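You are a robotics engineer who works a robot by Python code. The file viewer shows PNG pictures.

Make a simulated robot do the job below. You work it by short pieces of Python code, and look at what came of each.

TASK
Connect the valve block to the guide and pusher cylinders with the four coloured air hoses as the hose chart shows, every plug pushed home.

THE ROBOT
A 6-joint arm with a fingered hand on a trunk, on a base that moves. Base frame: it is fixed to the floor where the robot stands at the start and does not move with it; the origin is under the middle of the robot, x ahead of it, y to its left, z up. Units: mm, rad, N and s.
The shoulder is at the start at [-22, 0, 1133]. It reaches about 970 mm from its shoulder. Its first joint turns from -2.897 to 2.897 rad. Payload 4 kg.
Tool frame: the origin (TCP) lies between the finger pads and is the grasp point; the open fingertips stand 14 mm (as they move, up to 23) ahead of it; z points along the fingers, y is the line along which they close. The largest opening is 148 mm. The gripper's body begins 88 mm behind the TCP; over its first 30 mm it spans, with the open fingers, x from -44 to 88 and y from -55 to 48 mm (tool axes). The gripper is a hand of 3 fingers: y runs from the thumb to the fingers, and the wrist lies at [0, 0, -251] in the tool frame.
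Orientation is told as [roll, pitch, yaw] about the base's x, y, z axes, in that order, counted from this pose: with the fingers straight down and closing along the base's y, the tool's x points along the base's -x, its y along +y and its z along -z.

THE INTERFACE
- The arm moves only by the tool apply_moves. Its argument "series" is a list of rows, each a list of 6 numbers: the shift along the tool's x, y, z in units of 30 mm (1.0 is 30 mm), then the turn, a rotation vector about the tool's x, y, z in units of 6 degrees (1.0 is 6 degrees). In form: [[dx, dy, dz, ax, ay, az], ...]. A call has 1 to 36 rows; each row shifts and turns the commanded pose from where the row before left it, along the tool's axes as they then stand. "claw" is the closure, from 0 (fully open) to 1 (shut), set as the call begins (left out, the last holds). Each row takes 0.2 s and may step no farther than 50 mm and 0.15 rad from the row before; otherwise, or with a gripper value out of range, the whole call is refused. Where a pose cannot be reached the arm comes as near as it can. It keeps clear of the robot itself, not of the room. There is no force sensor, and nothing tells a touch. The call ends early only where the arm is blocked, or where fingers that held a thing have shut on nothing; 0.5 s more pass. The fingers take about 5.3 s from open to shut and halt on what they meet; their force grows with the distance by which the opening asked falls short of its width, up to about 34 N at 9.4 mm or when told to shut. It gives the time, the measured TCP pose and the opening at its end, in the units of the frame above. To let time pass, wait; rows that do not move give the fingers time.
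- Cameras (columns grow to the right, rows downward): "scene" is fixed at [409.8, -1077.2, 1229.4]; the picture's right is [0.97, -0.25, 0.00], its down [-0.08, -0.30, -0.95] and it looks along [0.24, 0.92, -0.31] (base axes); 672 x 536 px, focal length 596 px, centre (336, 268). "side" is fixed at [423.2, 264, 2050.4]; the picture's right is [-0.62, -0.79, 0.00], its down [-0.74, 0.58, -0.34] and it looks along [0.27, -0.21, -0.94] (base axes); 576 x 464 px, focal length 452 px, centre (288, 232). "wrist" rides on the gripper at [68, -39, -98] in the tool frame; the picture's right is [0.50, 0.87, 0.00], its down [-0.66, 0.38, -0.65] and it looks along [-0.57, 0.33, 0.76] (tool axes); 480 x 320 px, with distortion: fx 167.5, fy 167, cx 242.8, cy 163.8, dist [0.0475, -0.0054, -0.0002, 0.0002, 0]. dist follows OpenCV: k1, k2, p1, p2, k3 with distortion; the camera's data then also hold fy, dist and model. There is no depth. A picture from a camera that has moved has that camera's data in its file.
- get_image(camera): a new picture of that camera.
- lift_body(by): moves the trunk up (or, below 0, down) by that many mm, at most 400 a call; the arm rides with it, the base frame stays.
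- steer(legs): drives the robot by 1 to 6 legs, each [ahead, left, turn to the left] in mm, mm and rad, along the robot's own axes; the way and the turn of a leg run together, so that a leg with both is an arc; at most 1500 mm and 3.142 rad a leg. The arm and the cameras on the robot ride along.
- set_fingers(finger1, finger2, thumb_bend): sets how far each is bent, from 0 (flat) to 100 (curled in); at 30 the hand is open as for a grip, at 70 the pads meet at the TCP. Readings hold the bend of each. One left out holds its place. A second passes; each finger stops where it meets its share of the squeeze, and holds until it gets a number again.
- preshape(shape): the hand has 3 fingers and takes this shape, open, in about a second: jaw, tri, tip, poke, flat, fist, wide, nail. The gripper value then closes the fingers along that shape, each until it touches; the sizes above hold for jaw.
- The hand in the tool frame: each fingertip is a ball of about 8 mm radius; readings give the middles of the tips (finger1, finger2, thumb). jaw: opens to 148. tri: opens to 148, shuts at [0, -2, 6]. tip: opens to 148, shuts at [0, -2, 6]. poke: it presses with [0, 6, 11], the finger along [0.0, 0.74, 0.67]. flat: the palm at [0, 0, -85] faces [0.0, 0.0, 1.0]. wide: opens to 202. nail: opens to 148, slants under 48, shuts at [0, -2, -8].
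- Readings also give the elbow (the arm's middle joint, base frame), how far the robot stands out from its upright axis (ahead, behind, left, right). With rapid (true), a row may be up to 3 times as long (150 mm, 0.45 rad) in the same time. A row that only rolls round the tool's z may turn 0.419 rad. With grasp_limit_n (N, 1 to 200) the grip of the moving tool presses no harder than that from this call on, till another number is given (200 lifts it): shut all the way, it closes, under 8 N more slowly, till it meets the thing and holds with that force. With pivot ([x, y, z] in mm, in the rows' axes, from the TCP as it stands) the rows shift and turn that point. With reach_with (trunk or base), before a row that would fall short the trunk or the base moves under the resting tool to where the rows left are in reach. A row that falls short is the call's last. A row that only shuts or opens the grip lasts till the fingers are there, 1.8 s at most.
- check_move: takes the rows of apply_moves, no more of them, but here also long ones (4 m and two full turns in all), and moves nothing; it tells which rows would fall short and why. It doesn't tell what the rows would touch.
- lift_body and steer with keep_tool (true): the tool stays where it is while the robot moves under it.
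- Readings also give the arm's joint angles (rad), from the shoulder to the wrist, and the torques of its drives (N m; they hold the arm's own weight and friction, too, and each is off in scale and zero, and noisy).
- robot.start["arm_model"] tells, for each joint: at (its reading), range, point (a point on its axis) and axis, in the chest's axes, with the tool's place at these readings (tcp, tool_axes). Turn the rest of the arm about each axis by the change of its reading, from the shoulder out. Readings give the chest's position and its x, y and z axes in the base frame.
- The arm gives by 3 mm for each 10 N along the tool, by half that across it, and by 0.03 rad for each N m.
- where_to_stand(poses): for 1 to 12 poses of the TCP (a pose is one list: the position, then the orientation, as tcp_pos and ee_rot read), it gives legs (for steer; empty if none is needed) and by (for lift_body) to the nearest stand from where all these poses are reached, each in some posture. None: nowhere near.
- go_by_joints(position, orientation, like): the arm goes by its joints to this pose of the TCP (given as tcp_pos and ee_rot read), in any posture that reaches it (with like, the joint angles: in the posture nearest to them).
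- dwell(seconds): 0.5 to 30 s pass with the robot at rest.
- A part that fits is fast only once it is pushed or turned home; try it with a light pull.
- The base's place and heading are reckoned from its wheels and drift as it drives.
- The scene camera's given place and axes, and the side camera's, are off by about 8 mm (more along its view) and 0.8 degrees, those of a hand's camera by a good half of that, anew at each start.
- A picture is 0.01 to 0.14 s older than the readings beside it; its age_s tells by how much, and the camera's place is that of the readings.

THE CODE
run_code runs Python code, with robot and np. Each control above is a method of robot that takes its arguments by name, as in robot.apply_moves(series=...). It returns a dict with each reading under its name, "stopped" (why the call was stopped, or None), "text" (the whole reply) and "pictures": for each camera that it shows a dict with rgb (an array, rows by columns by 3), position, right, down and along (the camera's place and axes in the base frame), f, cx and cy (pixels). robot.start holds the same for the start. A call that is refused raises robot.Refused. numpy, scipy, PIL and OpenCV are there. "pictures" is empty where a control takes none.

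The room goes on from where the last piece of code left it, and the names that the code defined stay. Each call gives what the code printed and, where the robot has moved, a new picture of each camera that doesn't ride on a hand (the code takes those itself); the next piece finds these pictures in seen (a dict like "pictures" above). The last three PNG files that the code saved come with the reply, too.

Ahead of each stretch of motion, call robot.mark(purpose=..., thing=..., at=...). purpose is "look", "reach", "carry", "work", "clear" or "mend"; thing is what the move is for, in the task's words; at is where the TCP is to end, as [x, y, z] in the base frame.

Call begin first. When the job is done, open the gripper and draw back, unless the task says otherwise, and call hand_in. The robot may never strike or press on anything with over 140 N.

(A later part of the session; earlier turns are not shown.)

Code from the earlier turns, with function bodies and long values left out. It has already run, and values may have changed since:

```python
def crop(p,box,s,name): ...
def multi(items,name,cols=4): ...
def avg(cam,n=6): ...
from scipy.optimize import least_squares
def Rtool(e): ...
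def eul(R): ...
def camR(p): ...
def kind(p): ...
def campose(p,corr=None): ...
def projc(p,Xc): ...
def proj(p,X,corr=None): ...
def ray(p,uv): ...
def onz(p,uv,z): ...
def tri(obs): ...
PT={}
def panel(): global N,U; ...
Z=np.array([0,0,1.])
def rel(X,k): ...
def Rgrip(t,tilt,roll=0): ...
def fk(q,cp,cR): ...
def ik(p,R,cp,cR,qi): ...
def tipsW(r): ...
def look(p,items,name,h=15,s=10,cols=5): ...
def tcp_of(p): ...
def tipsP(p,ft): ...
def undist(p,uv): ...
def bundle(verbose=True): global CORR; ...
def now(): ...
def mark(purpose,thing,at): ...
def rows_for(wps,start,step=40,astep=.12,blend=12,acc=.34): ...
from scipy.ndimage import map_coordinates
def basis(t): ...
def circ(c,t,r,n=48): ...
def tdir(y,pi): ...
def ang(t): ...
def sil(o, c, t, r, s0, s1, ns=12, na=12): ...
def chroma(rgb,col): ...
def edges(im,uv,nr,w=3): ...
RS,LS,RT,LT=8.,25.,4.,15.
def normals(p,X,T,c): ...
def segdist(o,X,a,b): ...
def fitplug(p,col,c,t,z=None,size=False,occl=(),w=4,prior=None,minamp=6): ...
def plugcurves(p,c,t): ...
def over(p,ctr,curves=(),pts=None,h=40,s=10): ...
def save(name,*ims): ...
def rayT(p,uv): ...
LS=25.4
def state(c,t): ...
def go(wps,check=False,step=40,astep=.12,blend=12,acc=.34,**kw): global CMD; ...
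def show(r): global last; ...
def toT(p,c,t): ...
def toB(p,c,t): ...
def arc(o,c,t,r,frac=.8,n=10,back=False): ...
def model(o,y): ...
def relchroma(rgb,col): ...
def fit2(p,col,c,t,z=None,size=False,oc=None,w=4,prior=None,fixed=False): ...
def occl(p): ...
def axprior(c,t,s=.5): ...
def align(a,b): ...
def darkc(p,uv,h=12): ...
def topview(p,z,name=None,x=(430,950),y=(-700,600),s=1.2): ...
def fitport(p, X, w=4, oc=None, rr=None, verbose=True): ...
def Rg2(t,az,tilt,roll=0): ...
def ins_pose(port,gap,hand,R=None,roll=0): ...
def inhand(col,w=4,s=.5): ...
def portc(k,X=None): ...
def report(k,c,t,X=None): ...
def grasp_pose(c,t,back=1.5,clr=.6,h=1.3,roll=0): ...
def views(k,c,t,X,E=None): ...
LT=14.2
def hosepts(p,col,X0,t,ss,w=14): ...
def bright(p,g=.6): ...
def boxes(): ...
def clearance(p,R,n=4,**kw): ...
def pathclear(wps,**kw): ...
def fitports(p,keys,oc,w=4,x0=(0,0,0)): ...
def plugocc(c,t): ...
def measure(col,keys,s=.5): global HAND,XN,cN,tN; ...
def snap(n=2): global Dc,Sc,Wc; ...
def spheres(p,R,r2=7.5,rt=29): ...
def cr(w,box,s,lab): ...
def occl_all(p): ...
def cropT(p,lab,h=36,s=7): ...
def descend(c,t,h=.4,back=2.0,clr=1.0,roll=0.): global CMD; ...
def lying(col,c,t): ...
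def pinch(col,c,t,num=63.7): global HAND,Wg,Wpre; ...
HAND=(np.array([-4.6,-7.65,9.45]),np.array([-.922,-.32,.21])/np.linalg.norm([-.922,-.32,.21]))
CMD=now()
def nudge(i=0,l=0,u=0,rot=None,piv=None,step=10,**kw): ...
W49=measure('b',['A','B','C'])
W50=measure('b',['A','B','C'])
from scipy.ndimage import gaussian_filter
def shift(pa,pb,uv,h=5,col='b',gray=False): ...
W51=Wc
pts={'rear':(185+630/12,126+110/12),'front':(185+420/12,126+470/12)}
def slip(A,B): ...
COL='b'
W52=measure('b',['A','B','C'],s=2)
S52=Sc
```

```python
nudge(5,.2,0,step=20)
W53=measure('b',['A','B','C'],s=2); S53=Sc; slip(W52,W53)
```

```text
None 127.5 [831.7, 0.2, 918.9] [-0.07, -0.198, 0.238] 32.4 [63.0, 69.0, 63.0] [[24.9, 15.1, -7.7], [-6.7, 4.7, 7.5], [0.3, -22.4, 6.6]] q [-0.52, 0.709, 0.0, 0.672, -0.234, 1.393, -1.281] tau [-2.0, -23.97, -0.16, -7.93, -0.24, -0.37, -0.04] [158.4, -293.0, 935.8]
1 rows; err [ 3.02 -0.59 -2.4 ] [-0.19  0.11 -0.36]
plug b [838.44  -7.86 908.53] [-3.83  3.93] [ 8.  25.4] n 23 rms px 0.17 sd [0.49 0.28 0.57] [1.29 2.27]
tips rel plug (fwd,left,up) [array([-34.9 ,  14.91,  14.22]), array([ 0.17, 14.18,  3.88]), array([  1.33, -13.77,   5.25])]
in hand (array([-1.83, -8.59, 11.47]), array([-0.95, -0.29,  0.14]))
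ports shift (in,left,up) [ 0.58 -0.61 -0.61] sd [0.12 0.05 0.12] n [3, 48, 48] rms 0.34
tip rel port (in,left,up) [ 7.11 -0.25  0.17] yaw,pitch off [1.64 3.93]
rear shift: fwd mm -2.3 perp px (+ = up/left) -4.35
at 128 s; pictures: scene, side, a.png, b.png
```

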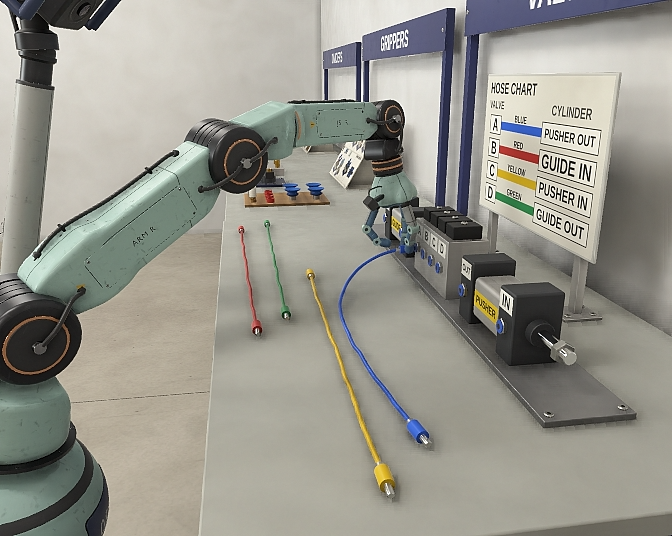

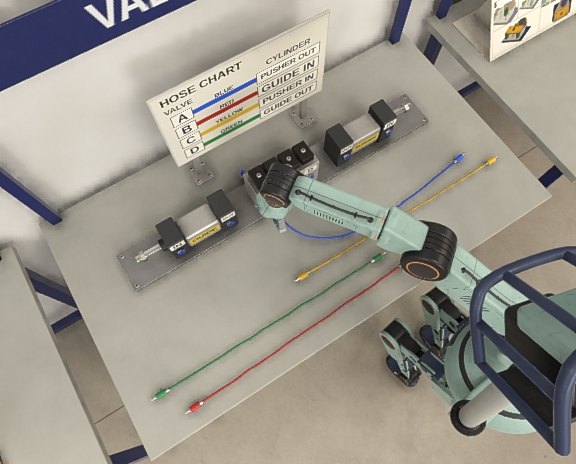

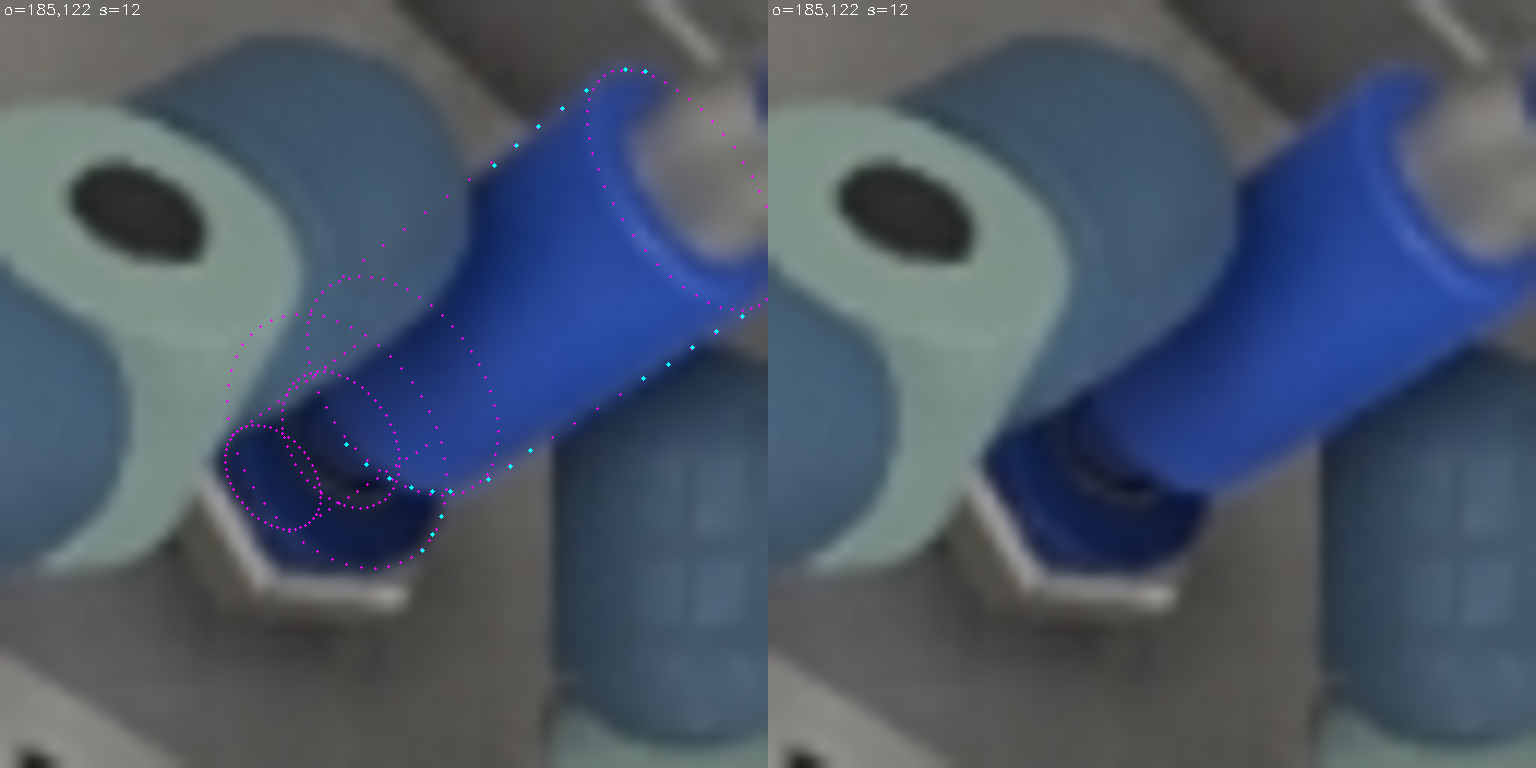

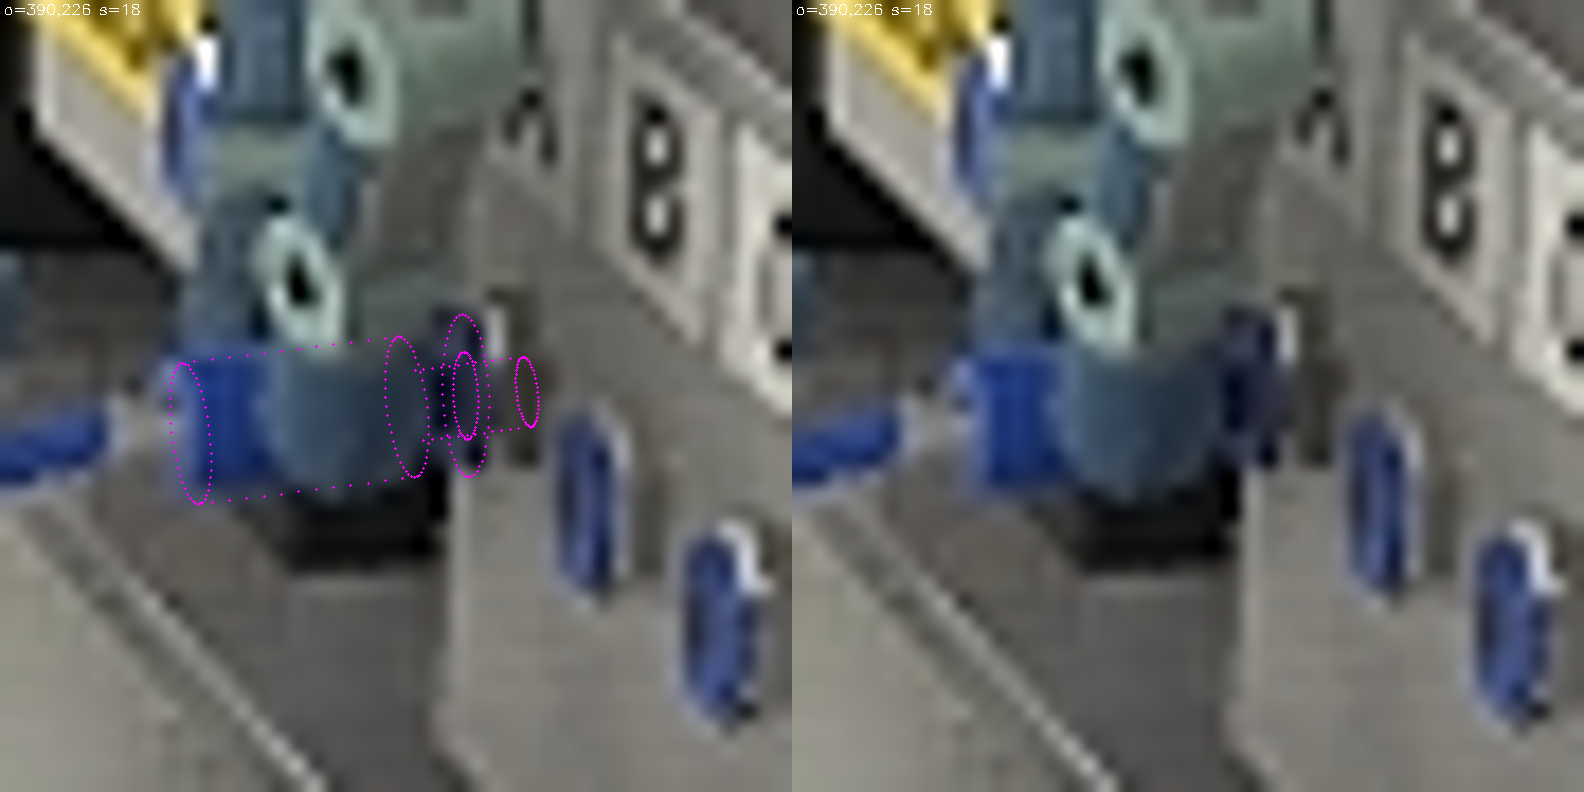

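```python
show(robot.set_fingers(finger2=67.7,thumb_bend=60))
W54=measure('b',['A','B','C'],s=2); S54=Sc
```

```text
None 128.6 [830.9, 0.7, 919.3] [-0.072, -0.198, 0.24] 35.5 [63.0, 67.0, 59.0] [[24.9, 15.1, -7.7], [-11.1, 7.5, 5.8], [-0.1, -26.8, 6.1]] q [-0.52, 0.71, 0.0, 0.668, -0.236, 1.395, -1.283] tau [-1.56, -24.4, -0.26, -7.98, -0.16, -0.2, 0.01] [158.5, -293.0, 935.8]
plug b [838.65  -8.36 907.96] [-2.42  5.41] [ 8.  25.4] n 33 rms px 0.21 sd [0.46 0.24 0.51] [1.17 2.23]
tips rel plug (fwd,left,up) [array([-34.43,  16.43,  15.38]), array([ 3.59, 18.78,  6.17]), array([  2.4 , -17.22,   6.29])]
in hand (array([-1.86, -9.3 , 11.8 ]), array([-0.96, -0.27,  0.12]))
ports shift (in,left,up) [ 0.52 -0.76 -0.62] sd [0.12 0.05 0.12] n [3, 48, 48] rms 0.34
tip rel port (in,left,up) [7.34 0.1  0.3 ] yaw,pitch off [3.05 5.41]
at 129 s; pictures: scene, side, a.png, b.png
```

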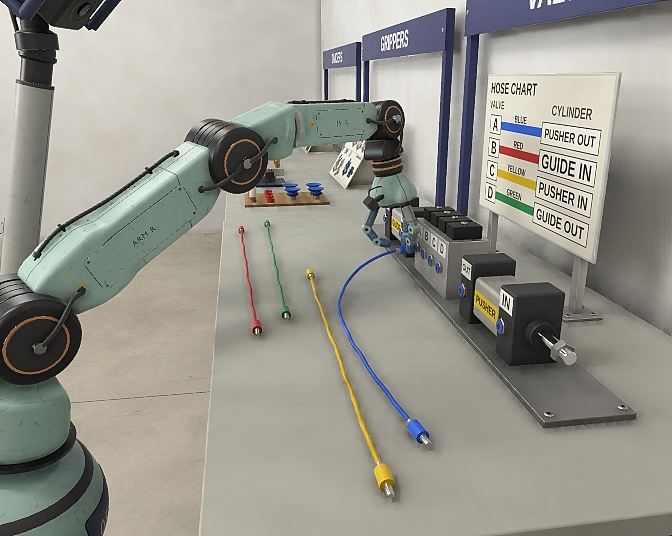

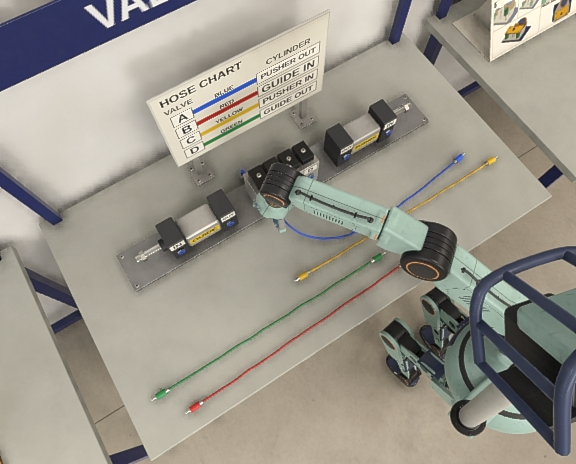

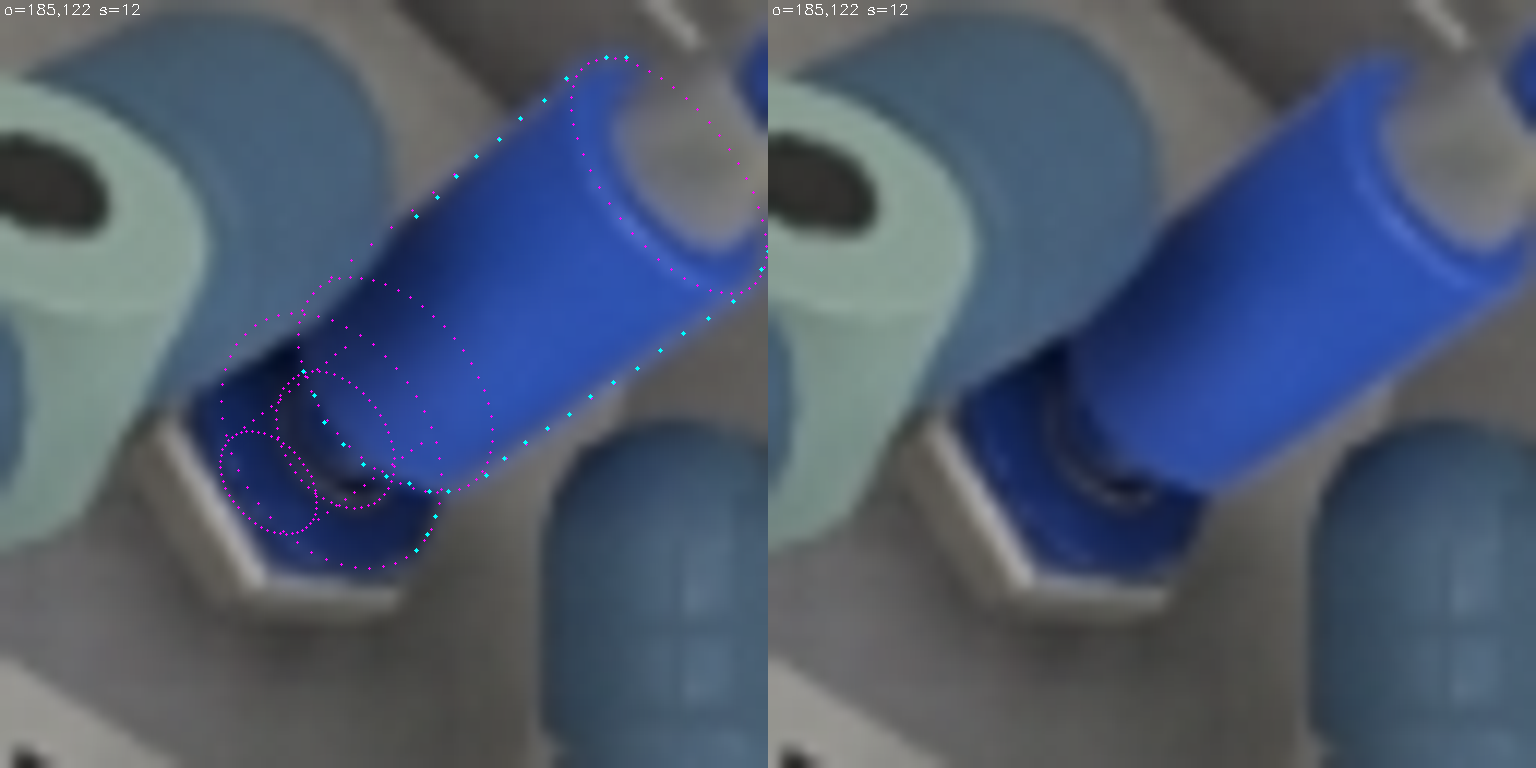

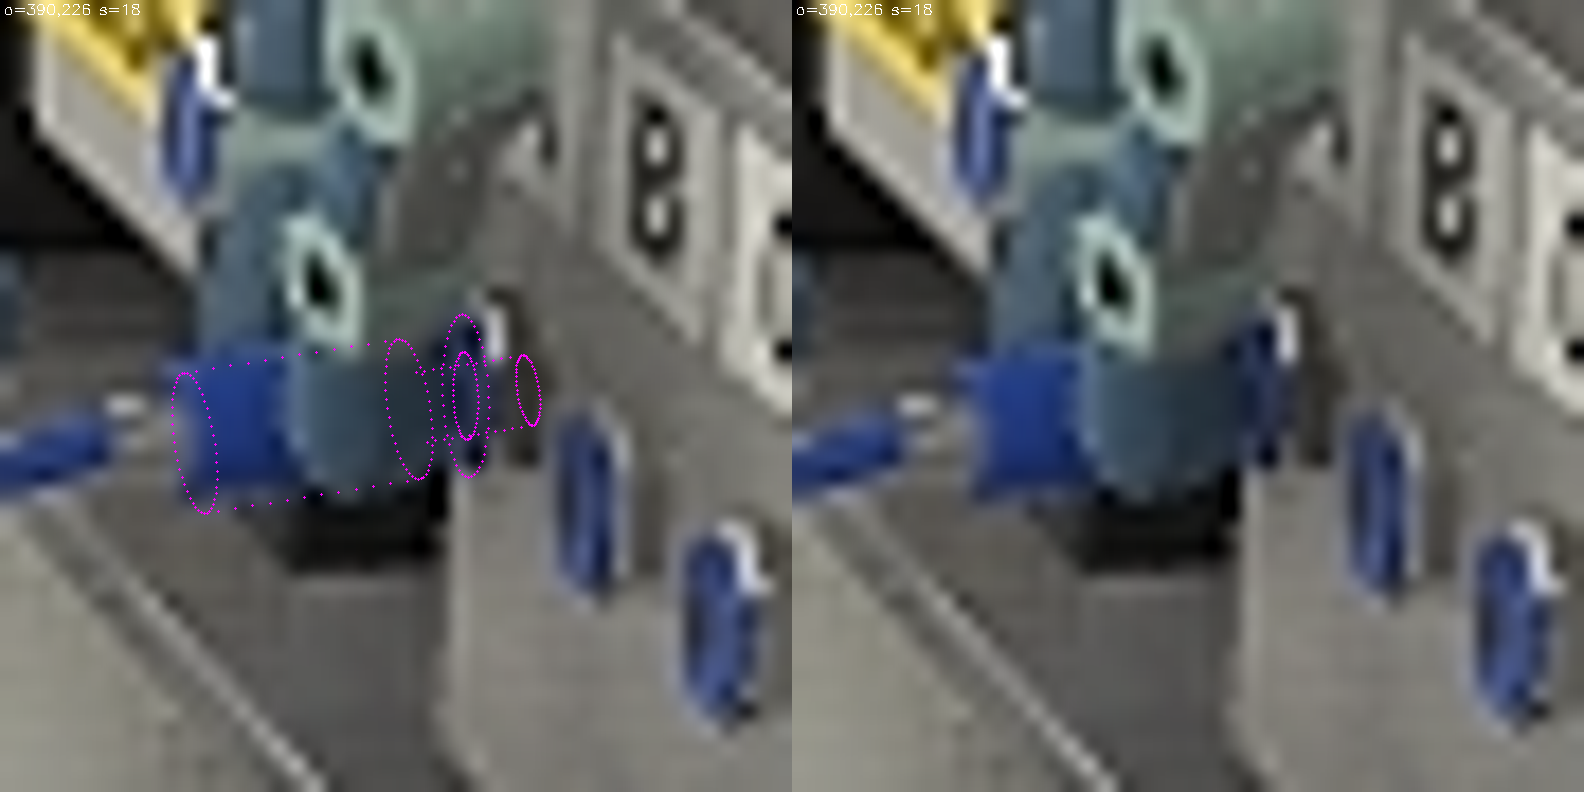

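```python
MOVES=[]
_go0=go
def go(wps,**kw):
    c0=CMD; n0=now(); q0=last['joint angles']
    r=_go0(wps,**kw)
    if r is not None: MOVES.append(dict(c0=c0,n0=n0,q0=q0,wps=wps,c1=CMD,n1=now(),q1=r['joint angles']))
    return r
MID=np.array([-3.4,-7.45,6.1])
p,R=now(); tgt=cN-20.5*tN+Z*1.5
d=tgt-(p+R@MID); print(d@N,d@U,d[2])
mark('reach','blue hose plug at valve port A',p+d)
nudge(d@N,d@U-.5,d[2]-1.0,step=20)
def inport(col,keys,c=None,t=None,w=4):
    global cN,tN,XN,HAND
    snap(); c=cN if c is None else c; t=tN if t is None else t
    XN,E2=fitports(Wc,keys,occl_all(Wc)+plugocc(c,t))
    def pr(y):
        tip=y[:3]+tdir(*y[3:5])*(LS/2+LT-3)-XN; return [tip@U/.3,tip[2]/.3]
    cN,tN,E=fitplug(Wc,col,c,t,occl=occl_all(Wc),w=w,prior=pr); state(cN,tN)
    report(keys[0],cN,tN,XN); views(keys[0],cN,tN,XN,np.r_[E,E2]); HAND=toT(Wc,cN,tN)
    print('tips rel port',[np.array([N,U,Z])@(x-XN) for x in tipsP(Wc,Wc['ft'])[1:]]); return Wc
def views(k,c,t,X,E=None):
    m=c+t*4
    save('a.png',over(Wc,m,plugcurves(Wc,c,t)+portc(k,X),E,h=40,s=8),over(Wc,m,h=40,s=8))
    save('b.png',over(Sc,m,plugcurves(Sc,c,t)+portc(k,X),h=24,s=12),over(Sc,m,h=24,s=12))
W55=inport('b',['A','B','C'])
```

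```text
-20.031726138686928 -3.3633434016692663 -6.177009994782452
None 129.6 [811.3, -1.8, 911.6] [-0.072, -0.2, 0.24] 35.1 [63.0, 67.0, 60.0] [[24.9, 15.1, -7.7], [-12.5, 6.2, 5.3], [-0.1, -26.8, 6.1]] q [-0.531, 0.613, 0.0, 0.878, -0.246, 1.286, -1.244] tau [-1.44, -22.69, -0.17, -8.17, -0.07, -0.11, -0.06] [158.5, -293.0, 935.8]
3 rows; err [ 2.3  -1.04 -3.2 ] [-0.14 -0.03 -0.32]
ports shift (in,left,up) [-0.61 -0.6  -0.57] sd [0.2  0.07 0.14] n [2, 19, 48] rms 0.32
plug b [838.15  -7.85 907.49] [-3.53  6.28] [ 8.  25.4] n 30 rms px 0.12 sd [0.63 0.28 0.52] [0.85 1.45]
tips rel plug (fwd,left,up) [array([-55.41,  11.4 ,  10.92]), array([-15.91,  13.66,   1.91]), array([-18.09, -21.53,   1.26])]
tip rel port (in,left,up) [ 7.92 -0.13  0.19] yaw,pitch off [1.94 6.28]
tips rel port [array([-35.28,  12.08,  -2.59]), array([-36.19, -23.16,  -3.48])]
at 130 s; pictures: scene, side, a.png, b.png
```

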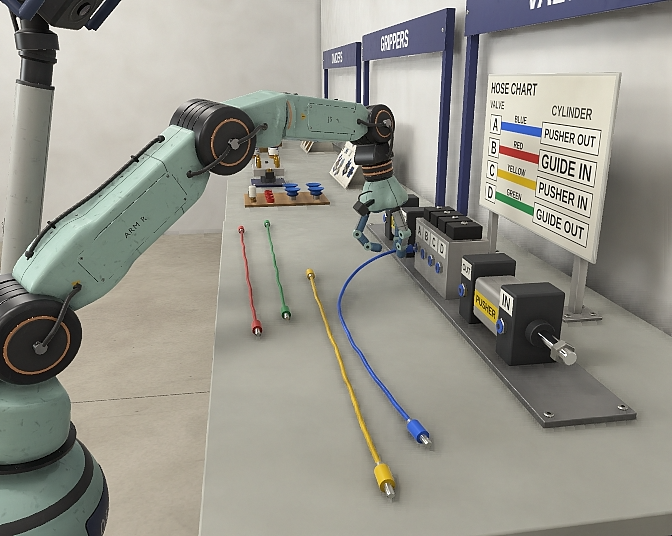

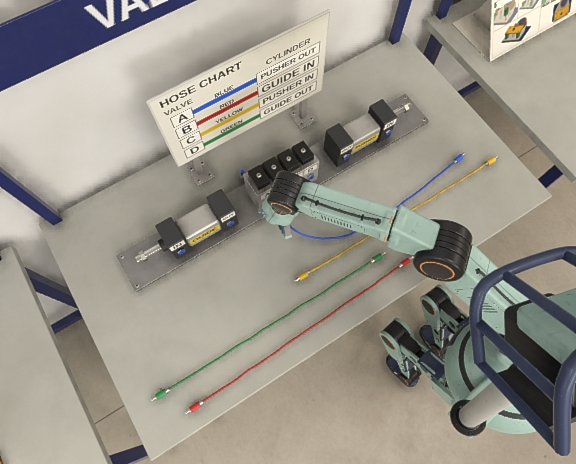

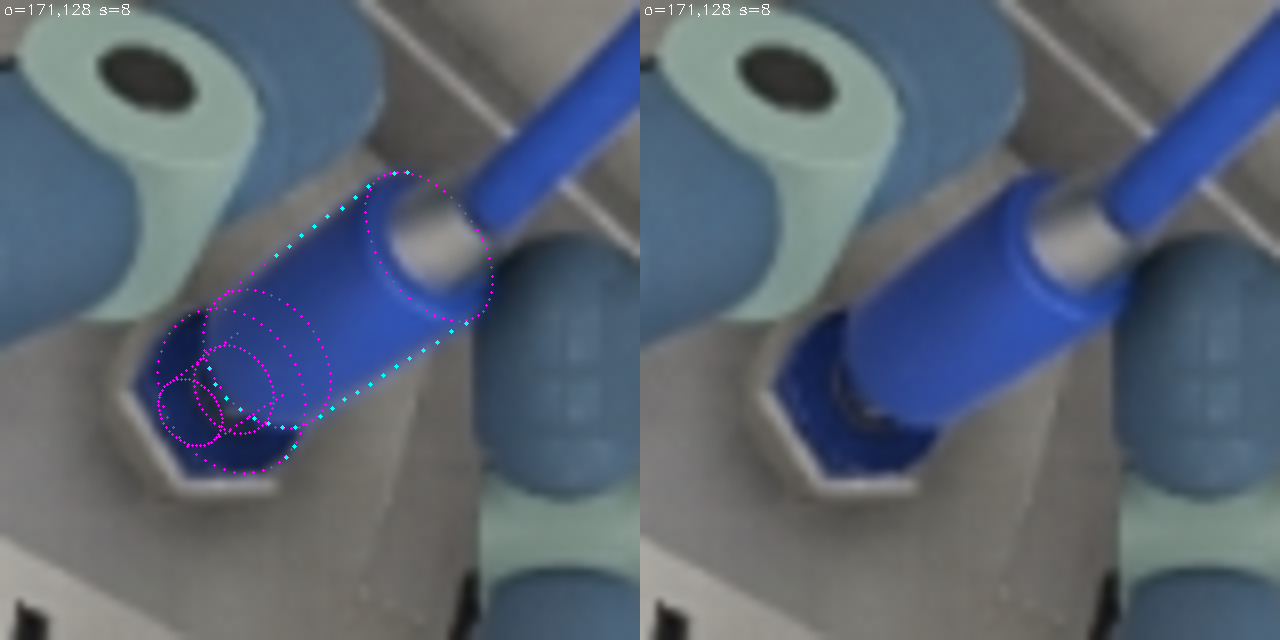

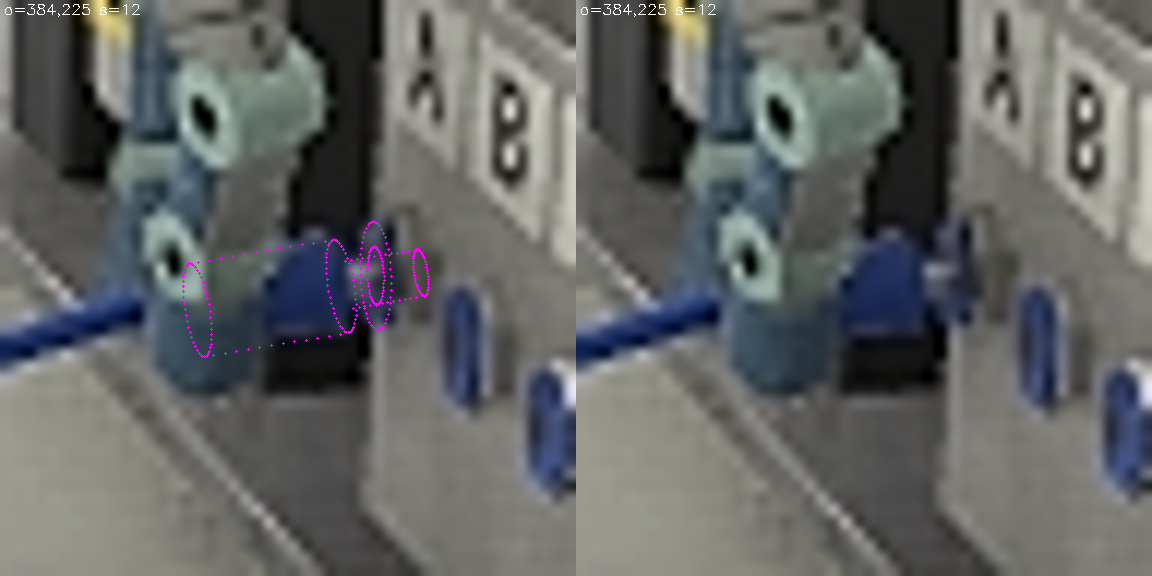

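```python
show(robot.set_fingers(finger2=69.3,thumb_bend=65.6))
W56=inport('b',['A','B','C'])
```

```text
None 130.8 [811.2, -1.7, 911.3] [-0.072, -0.198, 0.24] 28.7 [63.0, 69.0, 65.0] [[24.9, 15.1, -7.7], [-7.6, 5.7, 6.0], [-0.2, -17.6, 6.1]] q [-0.531, 0.613, 0.0, 0.876, -0.244, 1.288, -1.244] tau [-1.38, -23.4, -0.21, -8.08, -0.22, -0.19, 0.01] [158.5, -292.9, 935.8]
ports shift (in,left,up) [-0.53 -0.49 -0.76] sd [0.17 0.06 0.13] n [2, 29, 48] rms 0.29
plug b [838.59  -7.53 907.15] [-3.81  6.84] [ 8.  25.4] n 17 rms px 0.16 sd [2.91 1.48 2.39] [4.04 5.89]
tips rel plug (fwd,left,up) [array([-55.92,  10.87,  11.59]), array([-20.99,  11.39,   1.03]), array([-21.16, -13.06,   1.16])]
tip rel port (in,left,up) [ 8.22 -0.01  0.29] yaw,pitch off [1.66 6.84]
tips rel port [array([-39.76,   9.99,  -4.38]), array([-39.24, -14.45,  -4.28])]
at 131 s; pictures: scene, side, a.png, b.png
```

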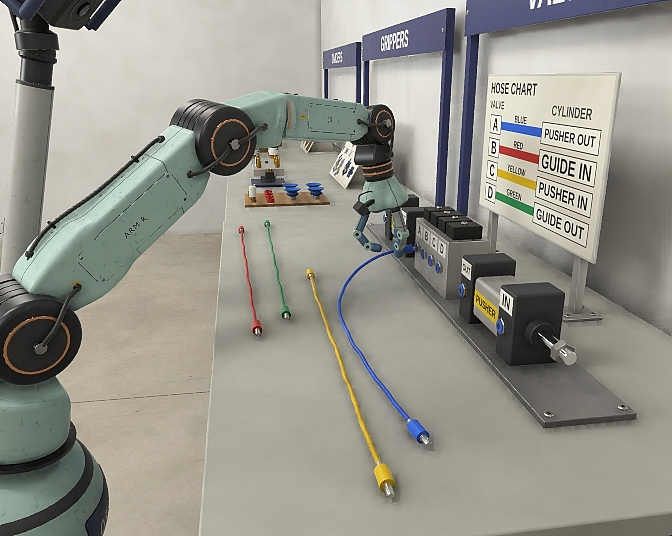

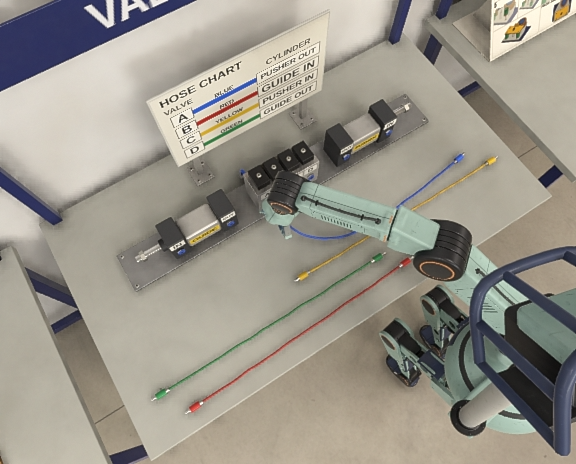

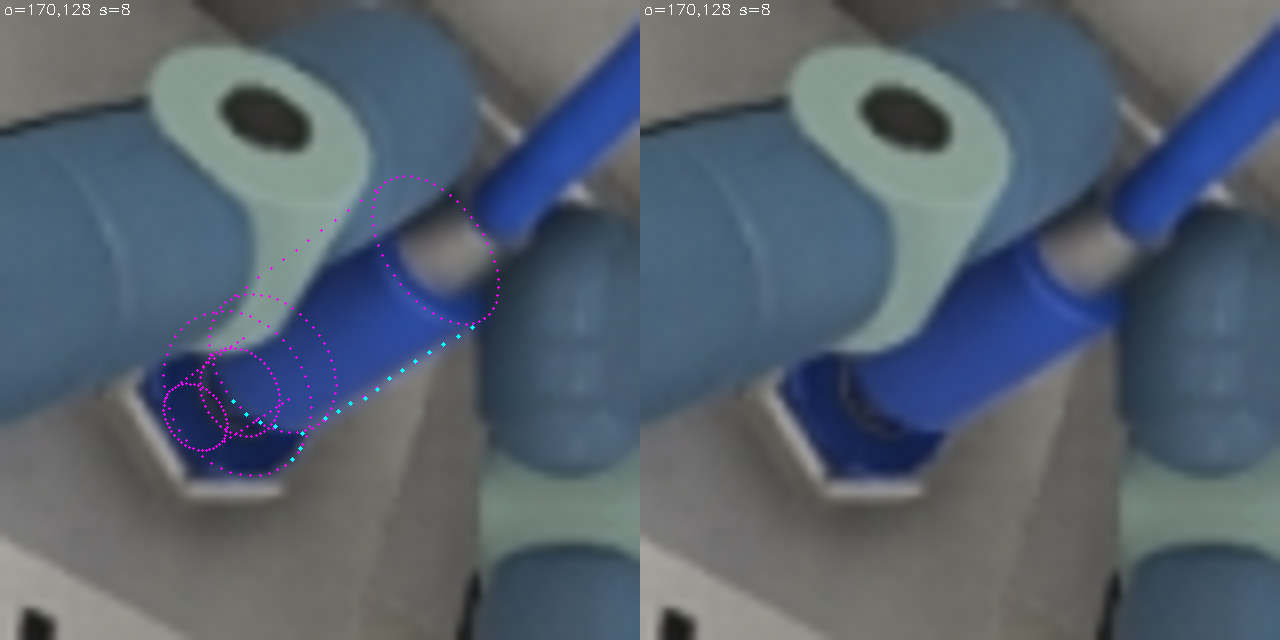

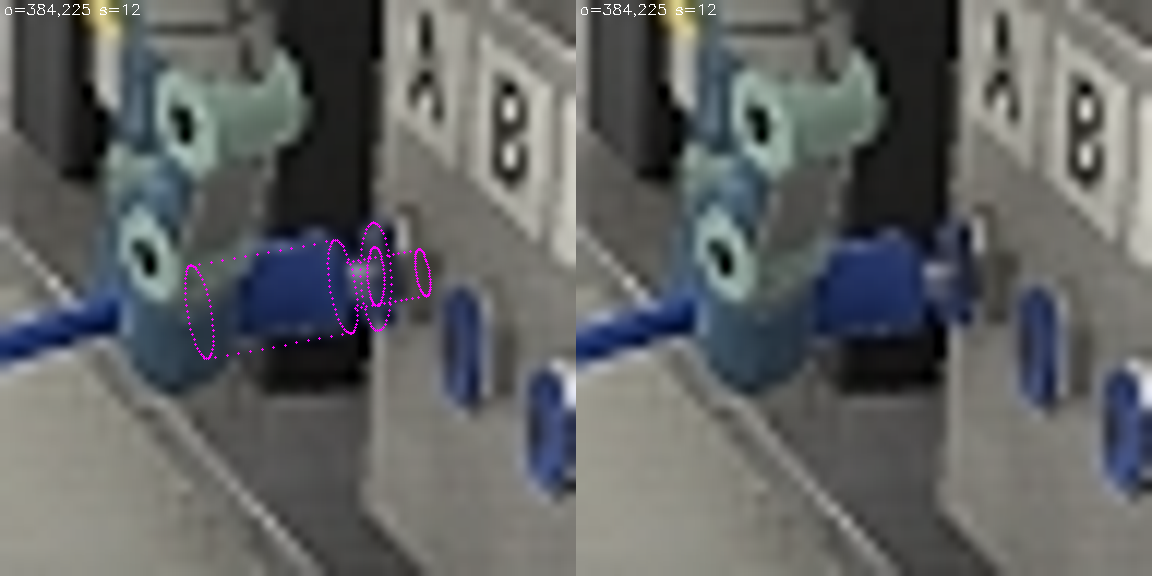

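```python
p,R=CMD
mark('work','blue hose plug into valve port A',now()[0]+N*12+Z*4.5)
go([(p+2*N+3.2*Z,R),(p+7*N+1.5*U+4.5*Z,R)],step=6,blend=1)
W57=inport('b',['A','B','C'],c=XN-N*15,t=N)
```

```text
None 132.1 [815.1, 0.8, 917.7] [-0.069, -0.195, 0.237] 27.4 [63.0, 68.0, 66.0] [[24.9, 15.1, -7.7], [-10.0, 7.5, 5.5], [-0.3, -15.4, 5.4]] q [-0.531, 0.641, 0.0, 0.812, -0.241, 1.33, -1.255] tau [0.69, -23.81, -0.29, -10.42, -0.99, -1.68, -0.11] [155.9, -293.8, 935.7]
4 rows; err [-1.17  0.83 -2.9 ] [-0.2   0.31 -0.49]
ports shift (in,left,up) [-0.78  0.17 -1.14] sd [0.21 0.07 0.17] n [0, 48, 48] rms 0.28
plug b [852.93  -4.08 906.13] [-13.57   9.09] [ 8.  25.4] n 18 rms px 0.45 sd [3.9  1.95 3.26] [5.94 7.75]
tips rel plug (fwd,left,up) [array([-65.35,  -2.14,  21.72]), array([-30.17,   7.02,  10.37]), array([-28.56, -17.79,   9.97])]
tip rel port (in,left,up) [22.   -0.38  0.7 ] yaw,pitch off [-8.09  9.09]
tips rel port [array([-34.42,  14.73,   1.92]), array([-36.28, -10.07,   1.78])]
at 132 s; pictures: scene, side, a.png, b.png
```

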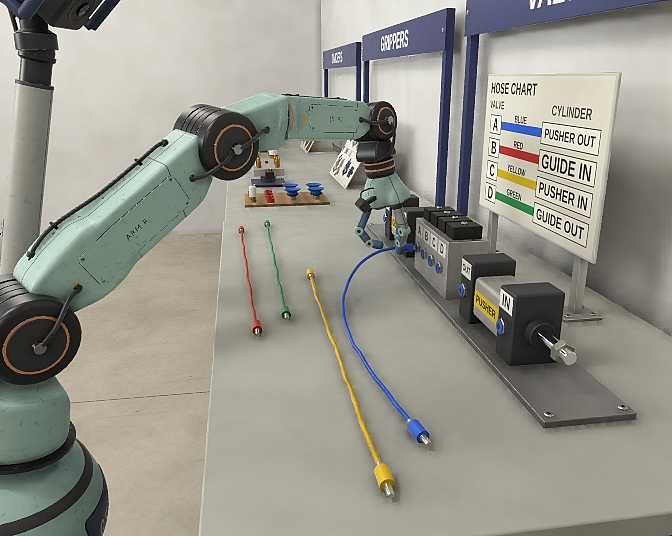

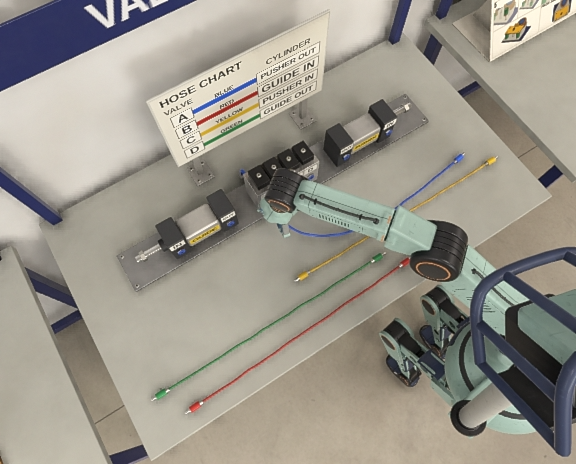

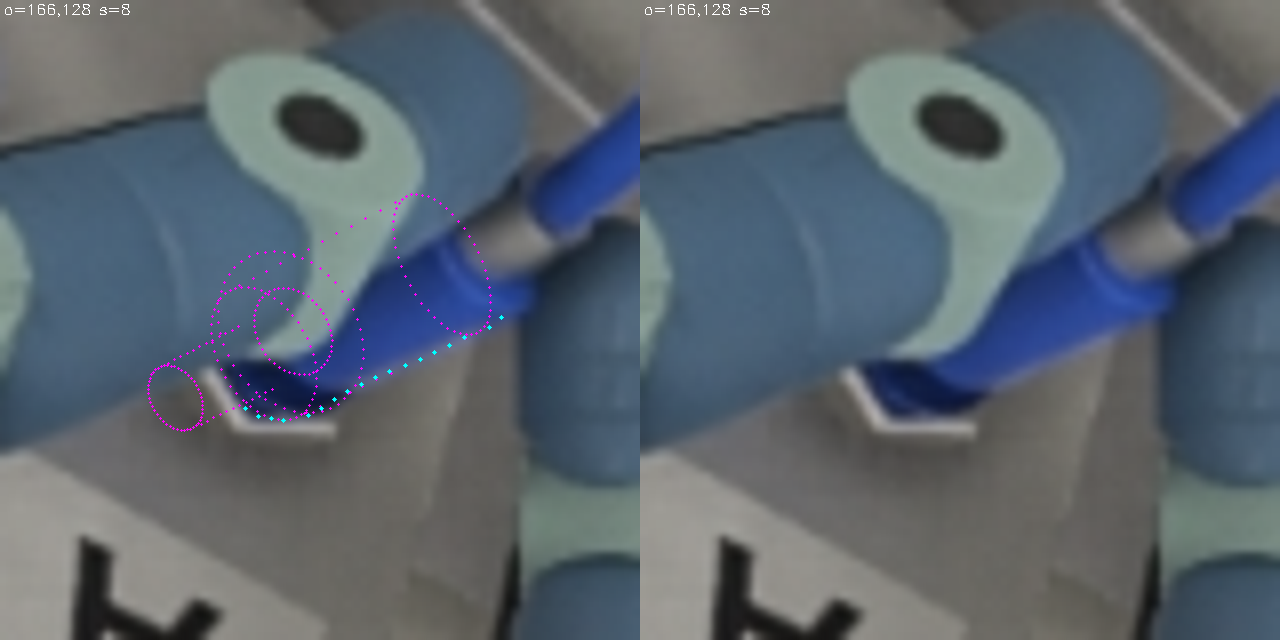

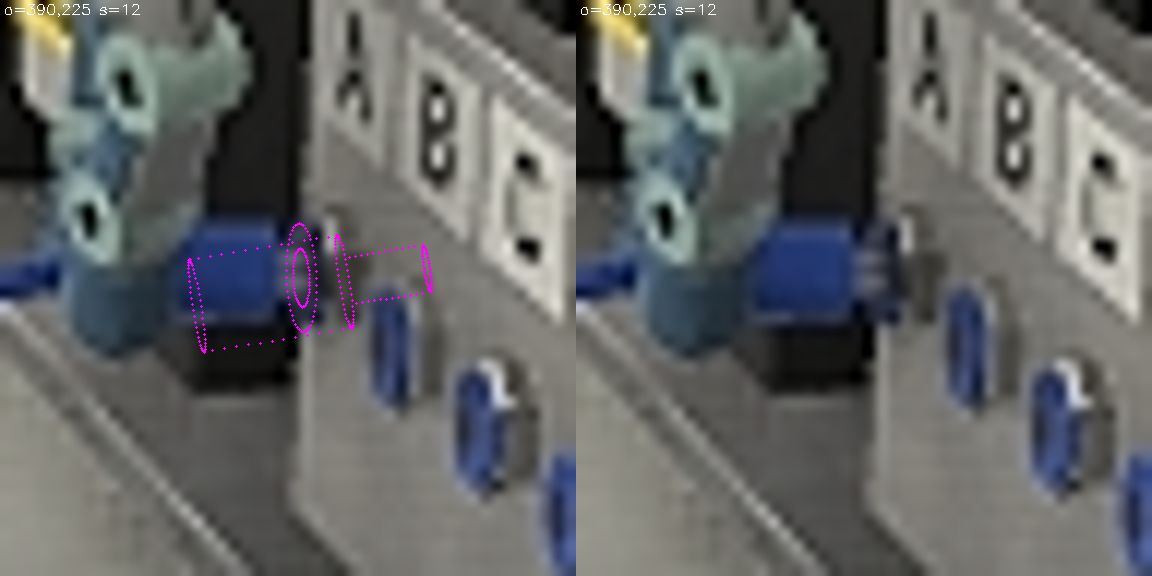

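```python
AM=robot.start['arm_model']; print(AM)
nudge(6,-3.8,-1.0,step=8)
snap(); W58=Wc; S58=Sc
def pv(k,extra=()):
    X=PT[k]; m=X-N*14
    save('a.png',over(Wc,m,h=40,s=8),over(Sc,m,h=20,s=16),*extra)
pv('A')
XN,_=fitports(Wc,['A','B','C'],occl_all(Wc)+plugocc(PT['A']-14*N,N)); print('tips rel port',[np.array([N,U,Z])@(x-XN) for x in tipsP(Wc,Wc['ft'])[1:]])
```

```text
{'at': [-0.05271, -0.16773, 0.0, 1.82806, -0.00681, 1.35612, -1.51704], 'range': [[-2.86234, 2.86234], [-1.46608, 2.05949], [0.0, 0.0], [0.03491, 2.56563], [-2.86234, 2.86234], [-2.00713, 2.00713], [-3.00197, 3.00197]], 'point': [[30.0, 0.0, -167.5], [30.0, 0.0, 0.0], [11.3, -1.0, 110.7], [5.1, -1.3, 375.5], [118.4, 4.7, 403.5], [352.2, 17.0, 382.4], [360.9, 17.0, 313.0]], 'axis': [[0.0, 0.0, -1.0], [-0.0527, 0.9986, 0.0], [0.0, 0.0, 0.0], [-0.0527, 0.9986, 0.0], [0.9946, 0.0525, -0.0895], [-0.0533, 0.9986, -0.0067], [0.1248, 0.0, -0.9922]], 'slides': [False, False, False, False, False, False, False], 'tcp': [383.5, 17.0, 133.7], 'tool_axes': [[-0.9922, 0.0, -0.1248], [0.0, 1.0, 0.0], [0.1248, 0.0, -0.9922]]}
None 133.2 [821.6, -5.2, 919.0] [-0.07, -0.199, 0.241] 28.7 [63.0, 66.0, 67.0] [[24.9, 15.1, -7.7], [-12.1, 8.1, 6.8], [0.1, -17.4, 8.5]] q [-0.518, 0.651, 0.0, 0.787, -0.236, 1.337, -1.271] tau [0.06, -22.91, -0.22, -8.54, -0.75, -0.57, -0.01] [156.4, -293.8, 935.8]
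3 rows; err [0.04 0.56 0.53] [-0.15  0.09 -0.26]
ports shift (in,left,up) [-0.34  0.14  0.67] sd [0.19 0.06 0.17] n [1, 48, 48] rms 0.3
tips rel port [array([-25.64,  12.08,   1.68]), array([-28.51, -16.  ,  -0.56])]
at 133 s; pictures: scene, side, a.png
```

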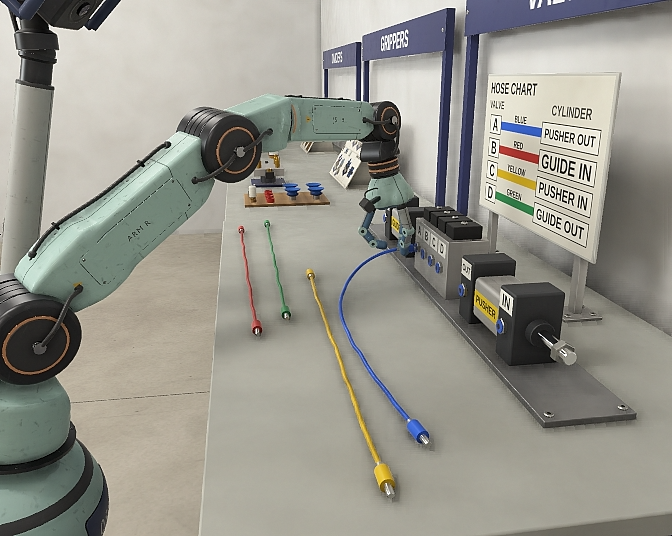

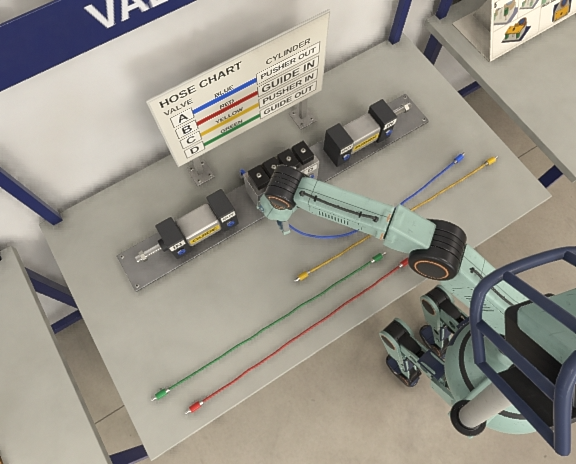

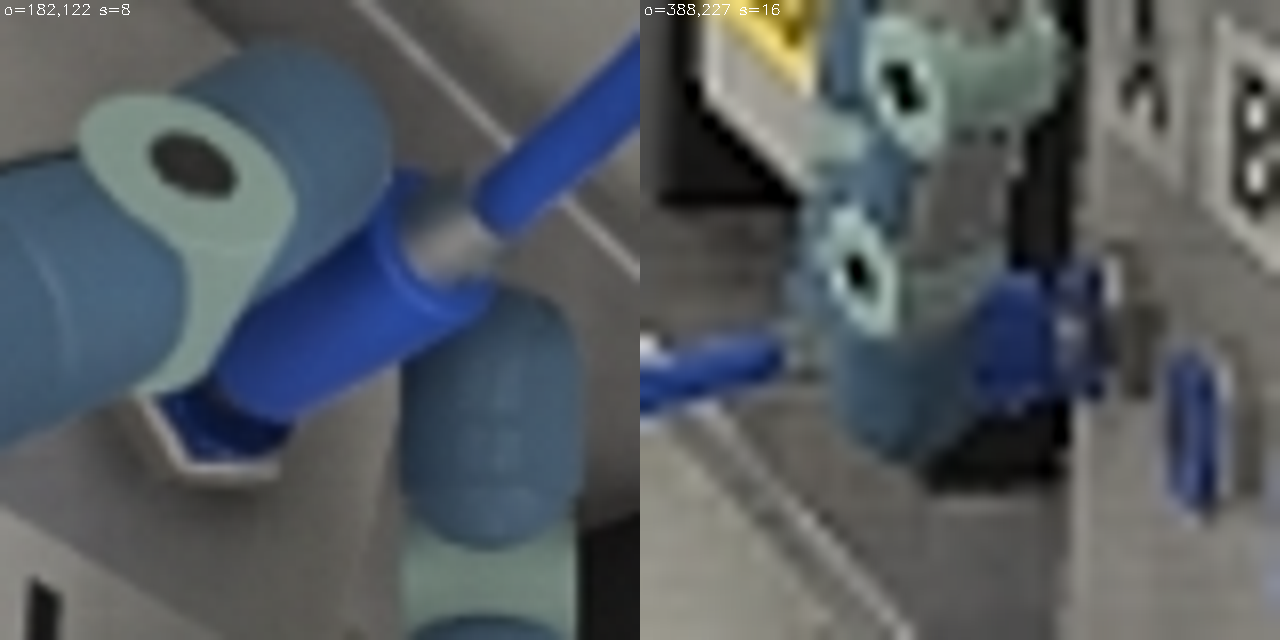

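```python
def fitin(p,col,X,d0=9,front=False,w=5,ang0=(0,0),sa=.03):
    im=chroma(p['rgb'],col); o,_=campose(p); oc=occl_all(p)
    def pose(y):
        t=tdir(*(ang(N)+y[1:3])); tip=X+N*y[0]+U*y[3]+Z*y[4]; return tip-t*(LS/2+LT)+(t-N)*y[0]/2,t
    best=None
    for dd in(d0-3,d0,d0+3):
        x=np.array([dd,*ang0,0,0.])
        for it in range(5):
            c,t=pose(x); Q,T,Lb=sil(o,c,t,RS,-LS/2,LS/2,na=24); uv,nr=normals(p,Q,T,c); d,amp=edges(im,uv,nr,w if it<2 else 1.5)
            ok=(amp>6)&(segdist(o,Q,c-t*(LS/2+2),c-t*50)>6.2)
            if not front: ok&=Lb!=2
            for a,b,r in oc: ok&=segdist(o,Q,a,b)>r
            E=uv+nr*d[:,None]
            def f(y):
                c,t=pose(y); Q,_,_=sil(o,c,t,RS,-LS/2,LS/2,na=24); return np.r_[np.sum((proj(p,Q)-E)*nr,1)[ok]/.3,(y[0]-d0)/10,y[1:3]/sa,y[3:]/.3]
            s=least_squares(f,x,loss='soft_l1',x_scale='jac'); x=s.x
        sc=ok.sum()-2*s.cost
        if best is None or sc>best[0]: best=(sc,x,s,ok,E,Lb)
    _,x,s,ok,E,Lb=best; sd=np.sqrt(np.diag(np.linalg.pinv(s.jac.T@s.jac)))
    print('depth %.2f +- %.2f'%(x[0],sd[0]),'yaw,pitch',np.degrees(x[1:3]),'off',x[3:],'n',[int(ok[Lb==i].sum()) for i in range(4)],'rms',round(.3*np.sqrt(np.mean(s.fun[:ok.sum()]**2)),2))
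    return (*pose(x),E[ok],x[0])
ims=[]
for k in('W54','W55','W58'):
    p=globals()[k]; X,_=fitports(p,['A','B','C'],occl_all(p)+plugocc(PT['A']-17*N,N)); c,t,E,d=fitin(p,'b',X,8.5,ang0=(.04,.05) if k!='W58' else (0,0))
    c,t,E,d=fitin(p,'b',X,d,front=True,w=2,ang0=ang(t)-ang(N))
    ims.append(over(p,c,plugcurves(p,c,t)+portc('A',X),E,h=32,s=8))
save('a.png',*ims)
Sc=avg('scene',4); save('b.png',*[over(S,PT['A']-14*N,h=16,s=16) for S in(S52,S54,Sc)])
```

```text
ports shift (in,left,up) [ 0.52 -0.76 -0.62] sd [0.18 0.07 0.17] n [0, 48, 48] rms 0.35
depth 7.29 +- 0.36 yaw,pitch [2.99 5.68] off [-0.01 -0.15] n [8, 12, 0, 8] rms 0.2
depth 7.13 +- 0.37 yaw,pitch [3.3  4.55] off [-0.16 -0.07] n [8, 12, 17, 8] rms 0.21
ports shift (in,left,up) [-0.32 -0.69 -0.78] sd [0.32 0.1  0.22] n [0, 20, 48] rms 0.32
depth 7.20 +- 0.57 yaw,pitch [2.45 5.33] off [-0.11 -0.12] n [8, 12, 0, 4] rms 0.1
depth 7.28 +- 0.53 yaw,pitch [2.36 5.22] off [-0.21 -0.1 ] n [8, 12, 17, 4] rms 0.19
ports shift (in,left,up) [-0.33  0.14  0.67] sd [0.19 0.06 0.17] n [1, 48, 48] rms 0.3
depth 8.75 +- 0.74 yaw,pitch [1.92 1.48] off [-0.16 -0.13] n [0, 8, 0, 8] rms 0.1
depth 8.96 +- 0.84 yaw,pitch [1.44 2.4 ] off [-0.09 -0.09] n [0, 6, 9, 5] rms 0.12
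at 133 s; pictures: a.png, b.png
```

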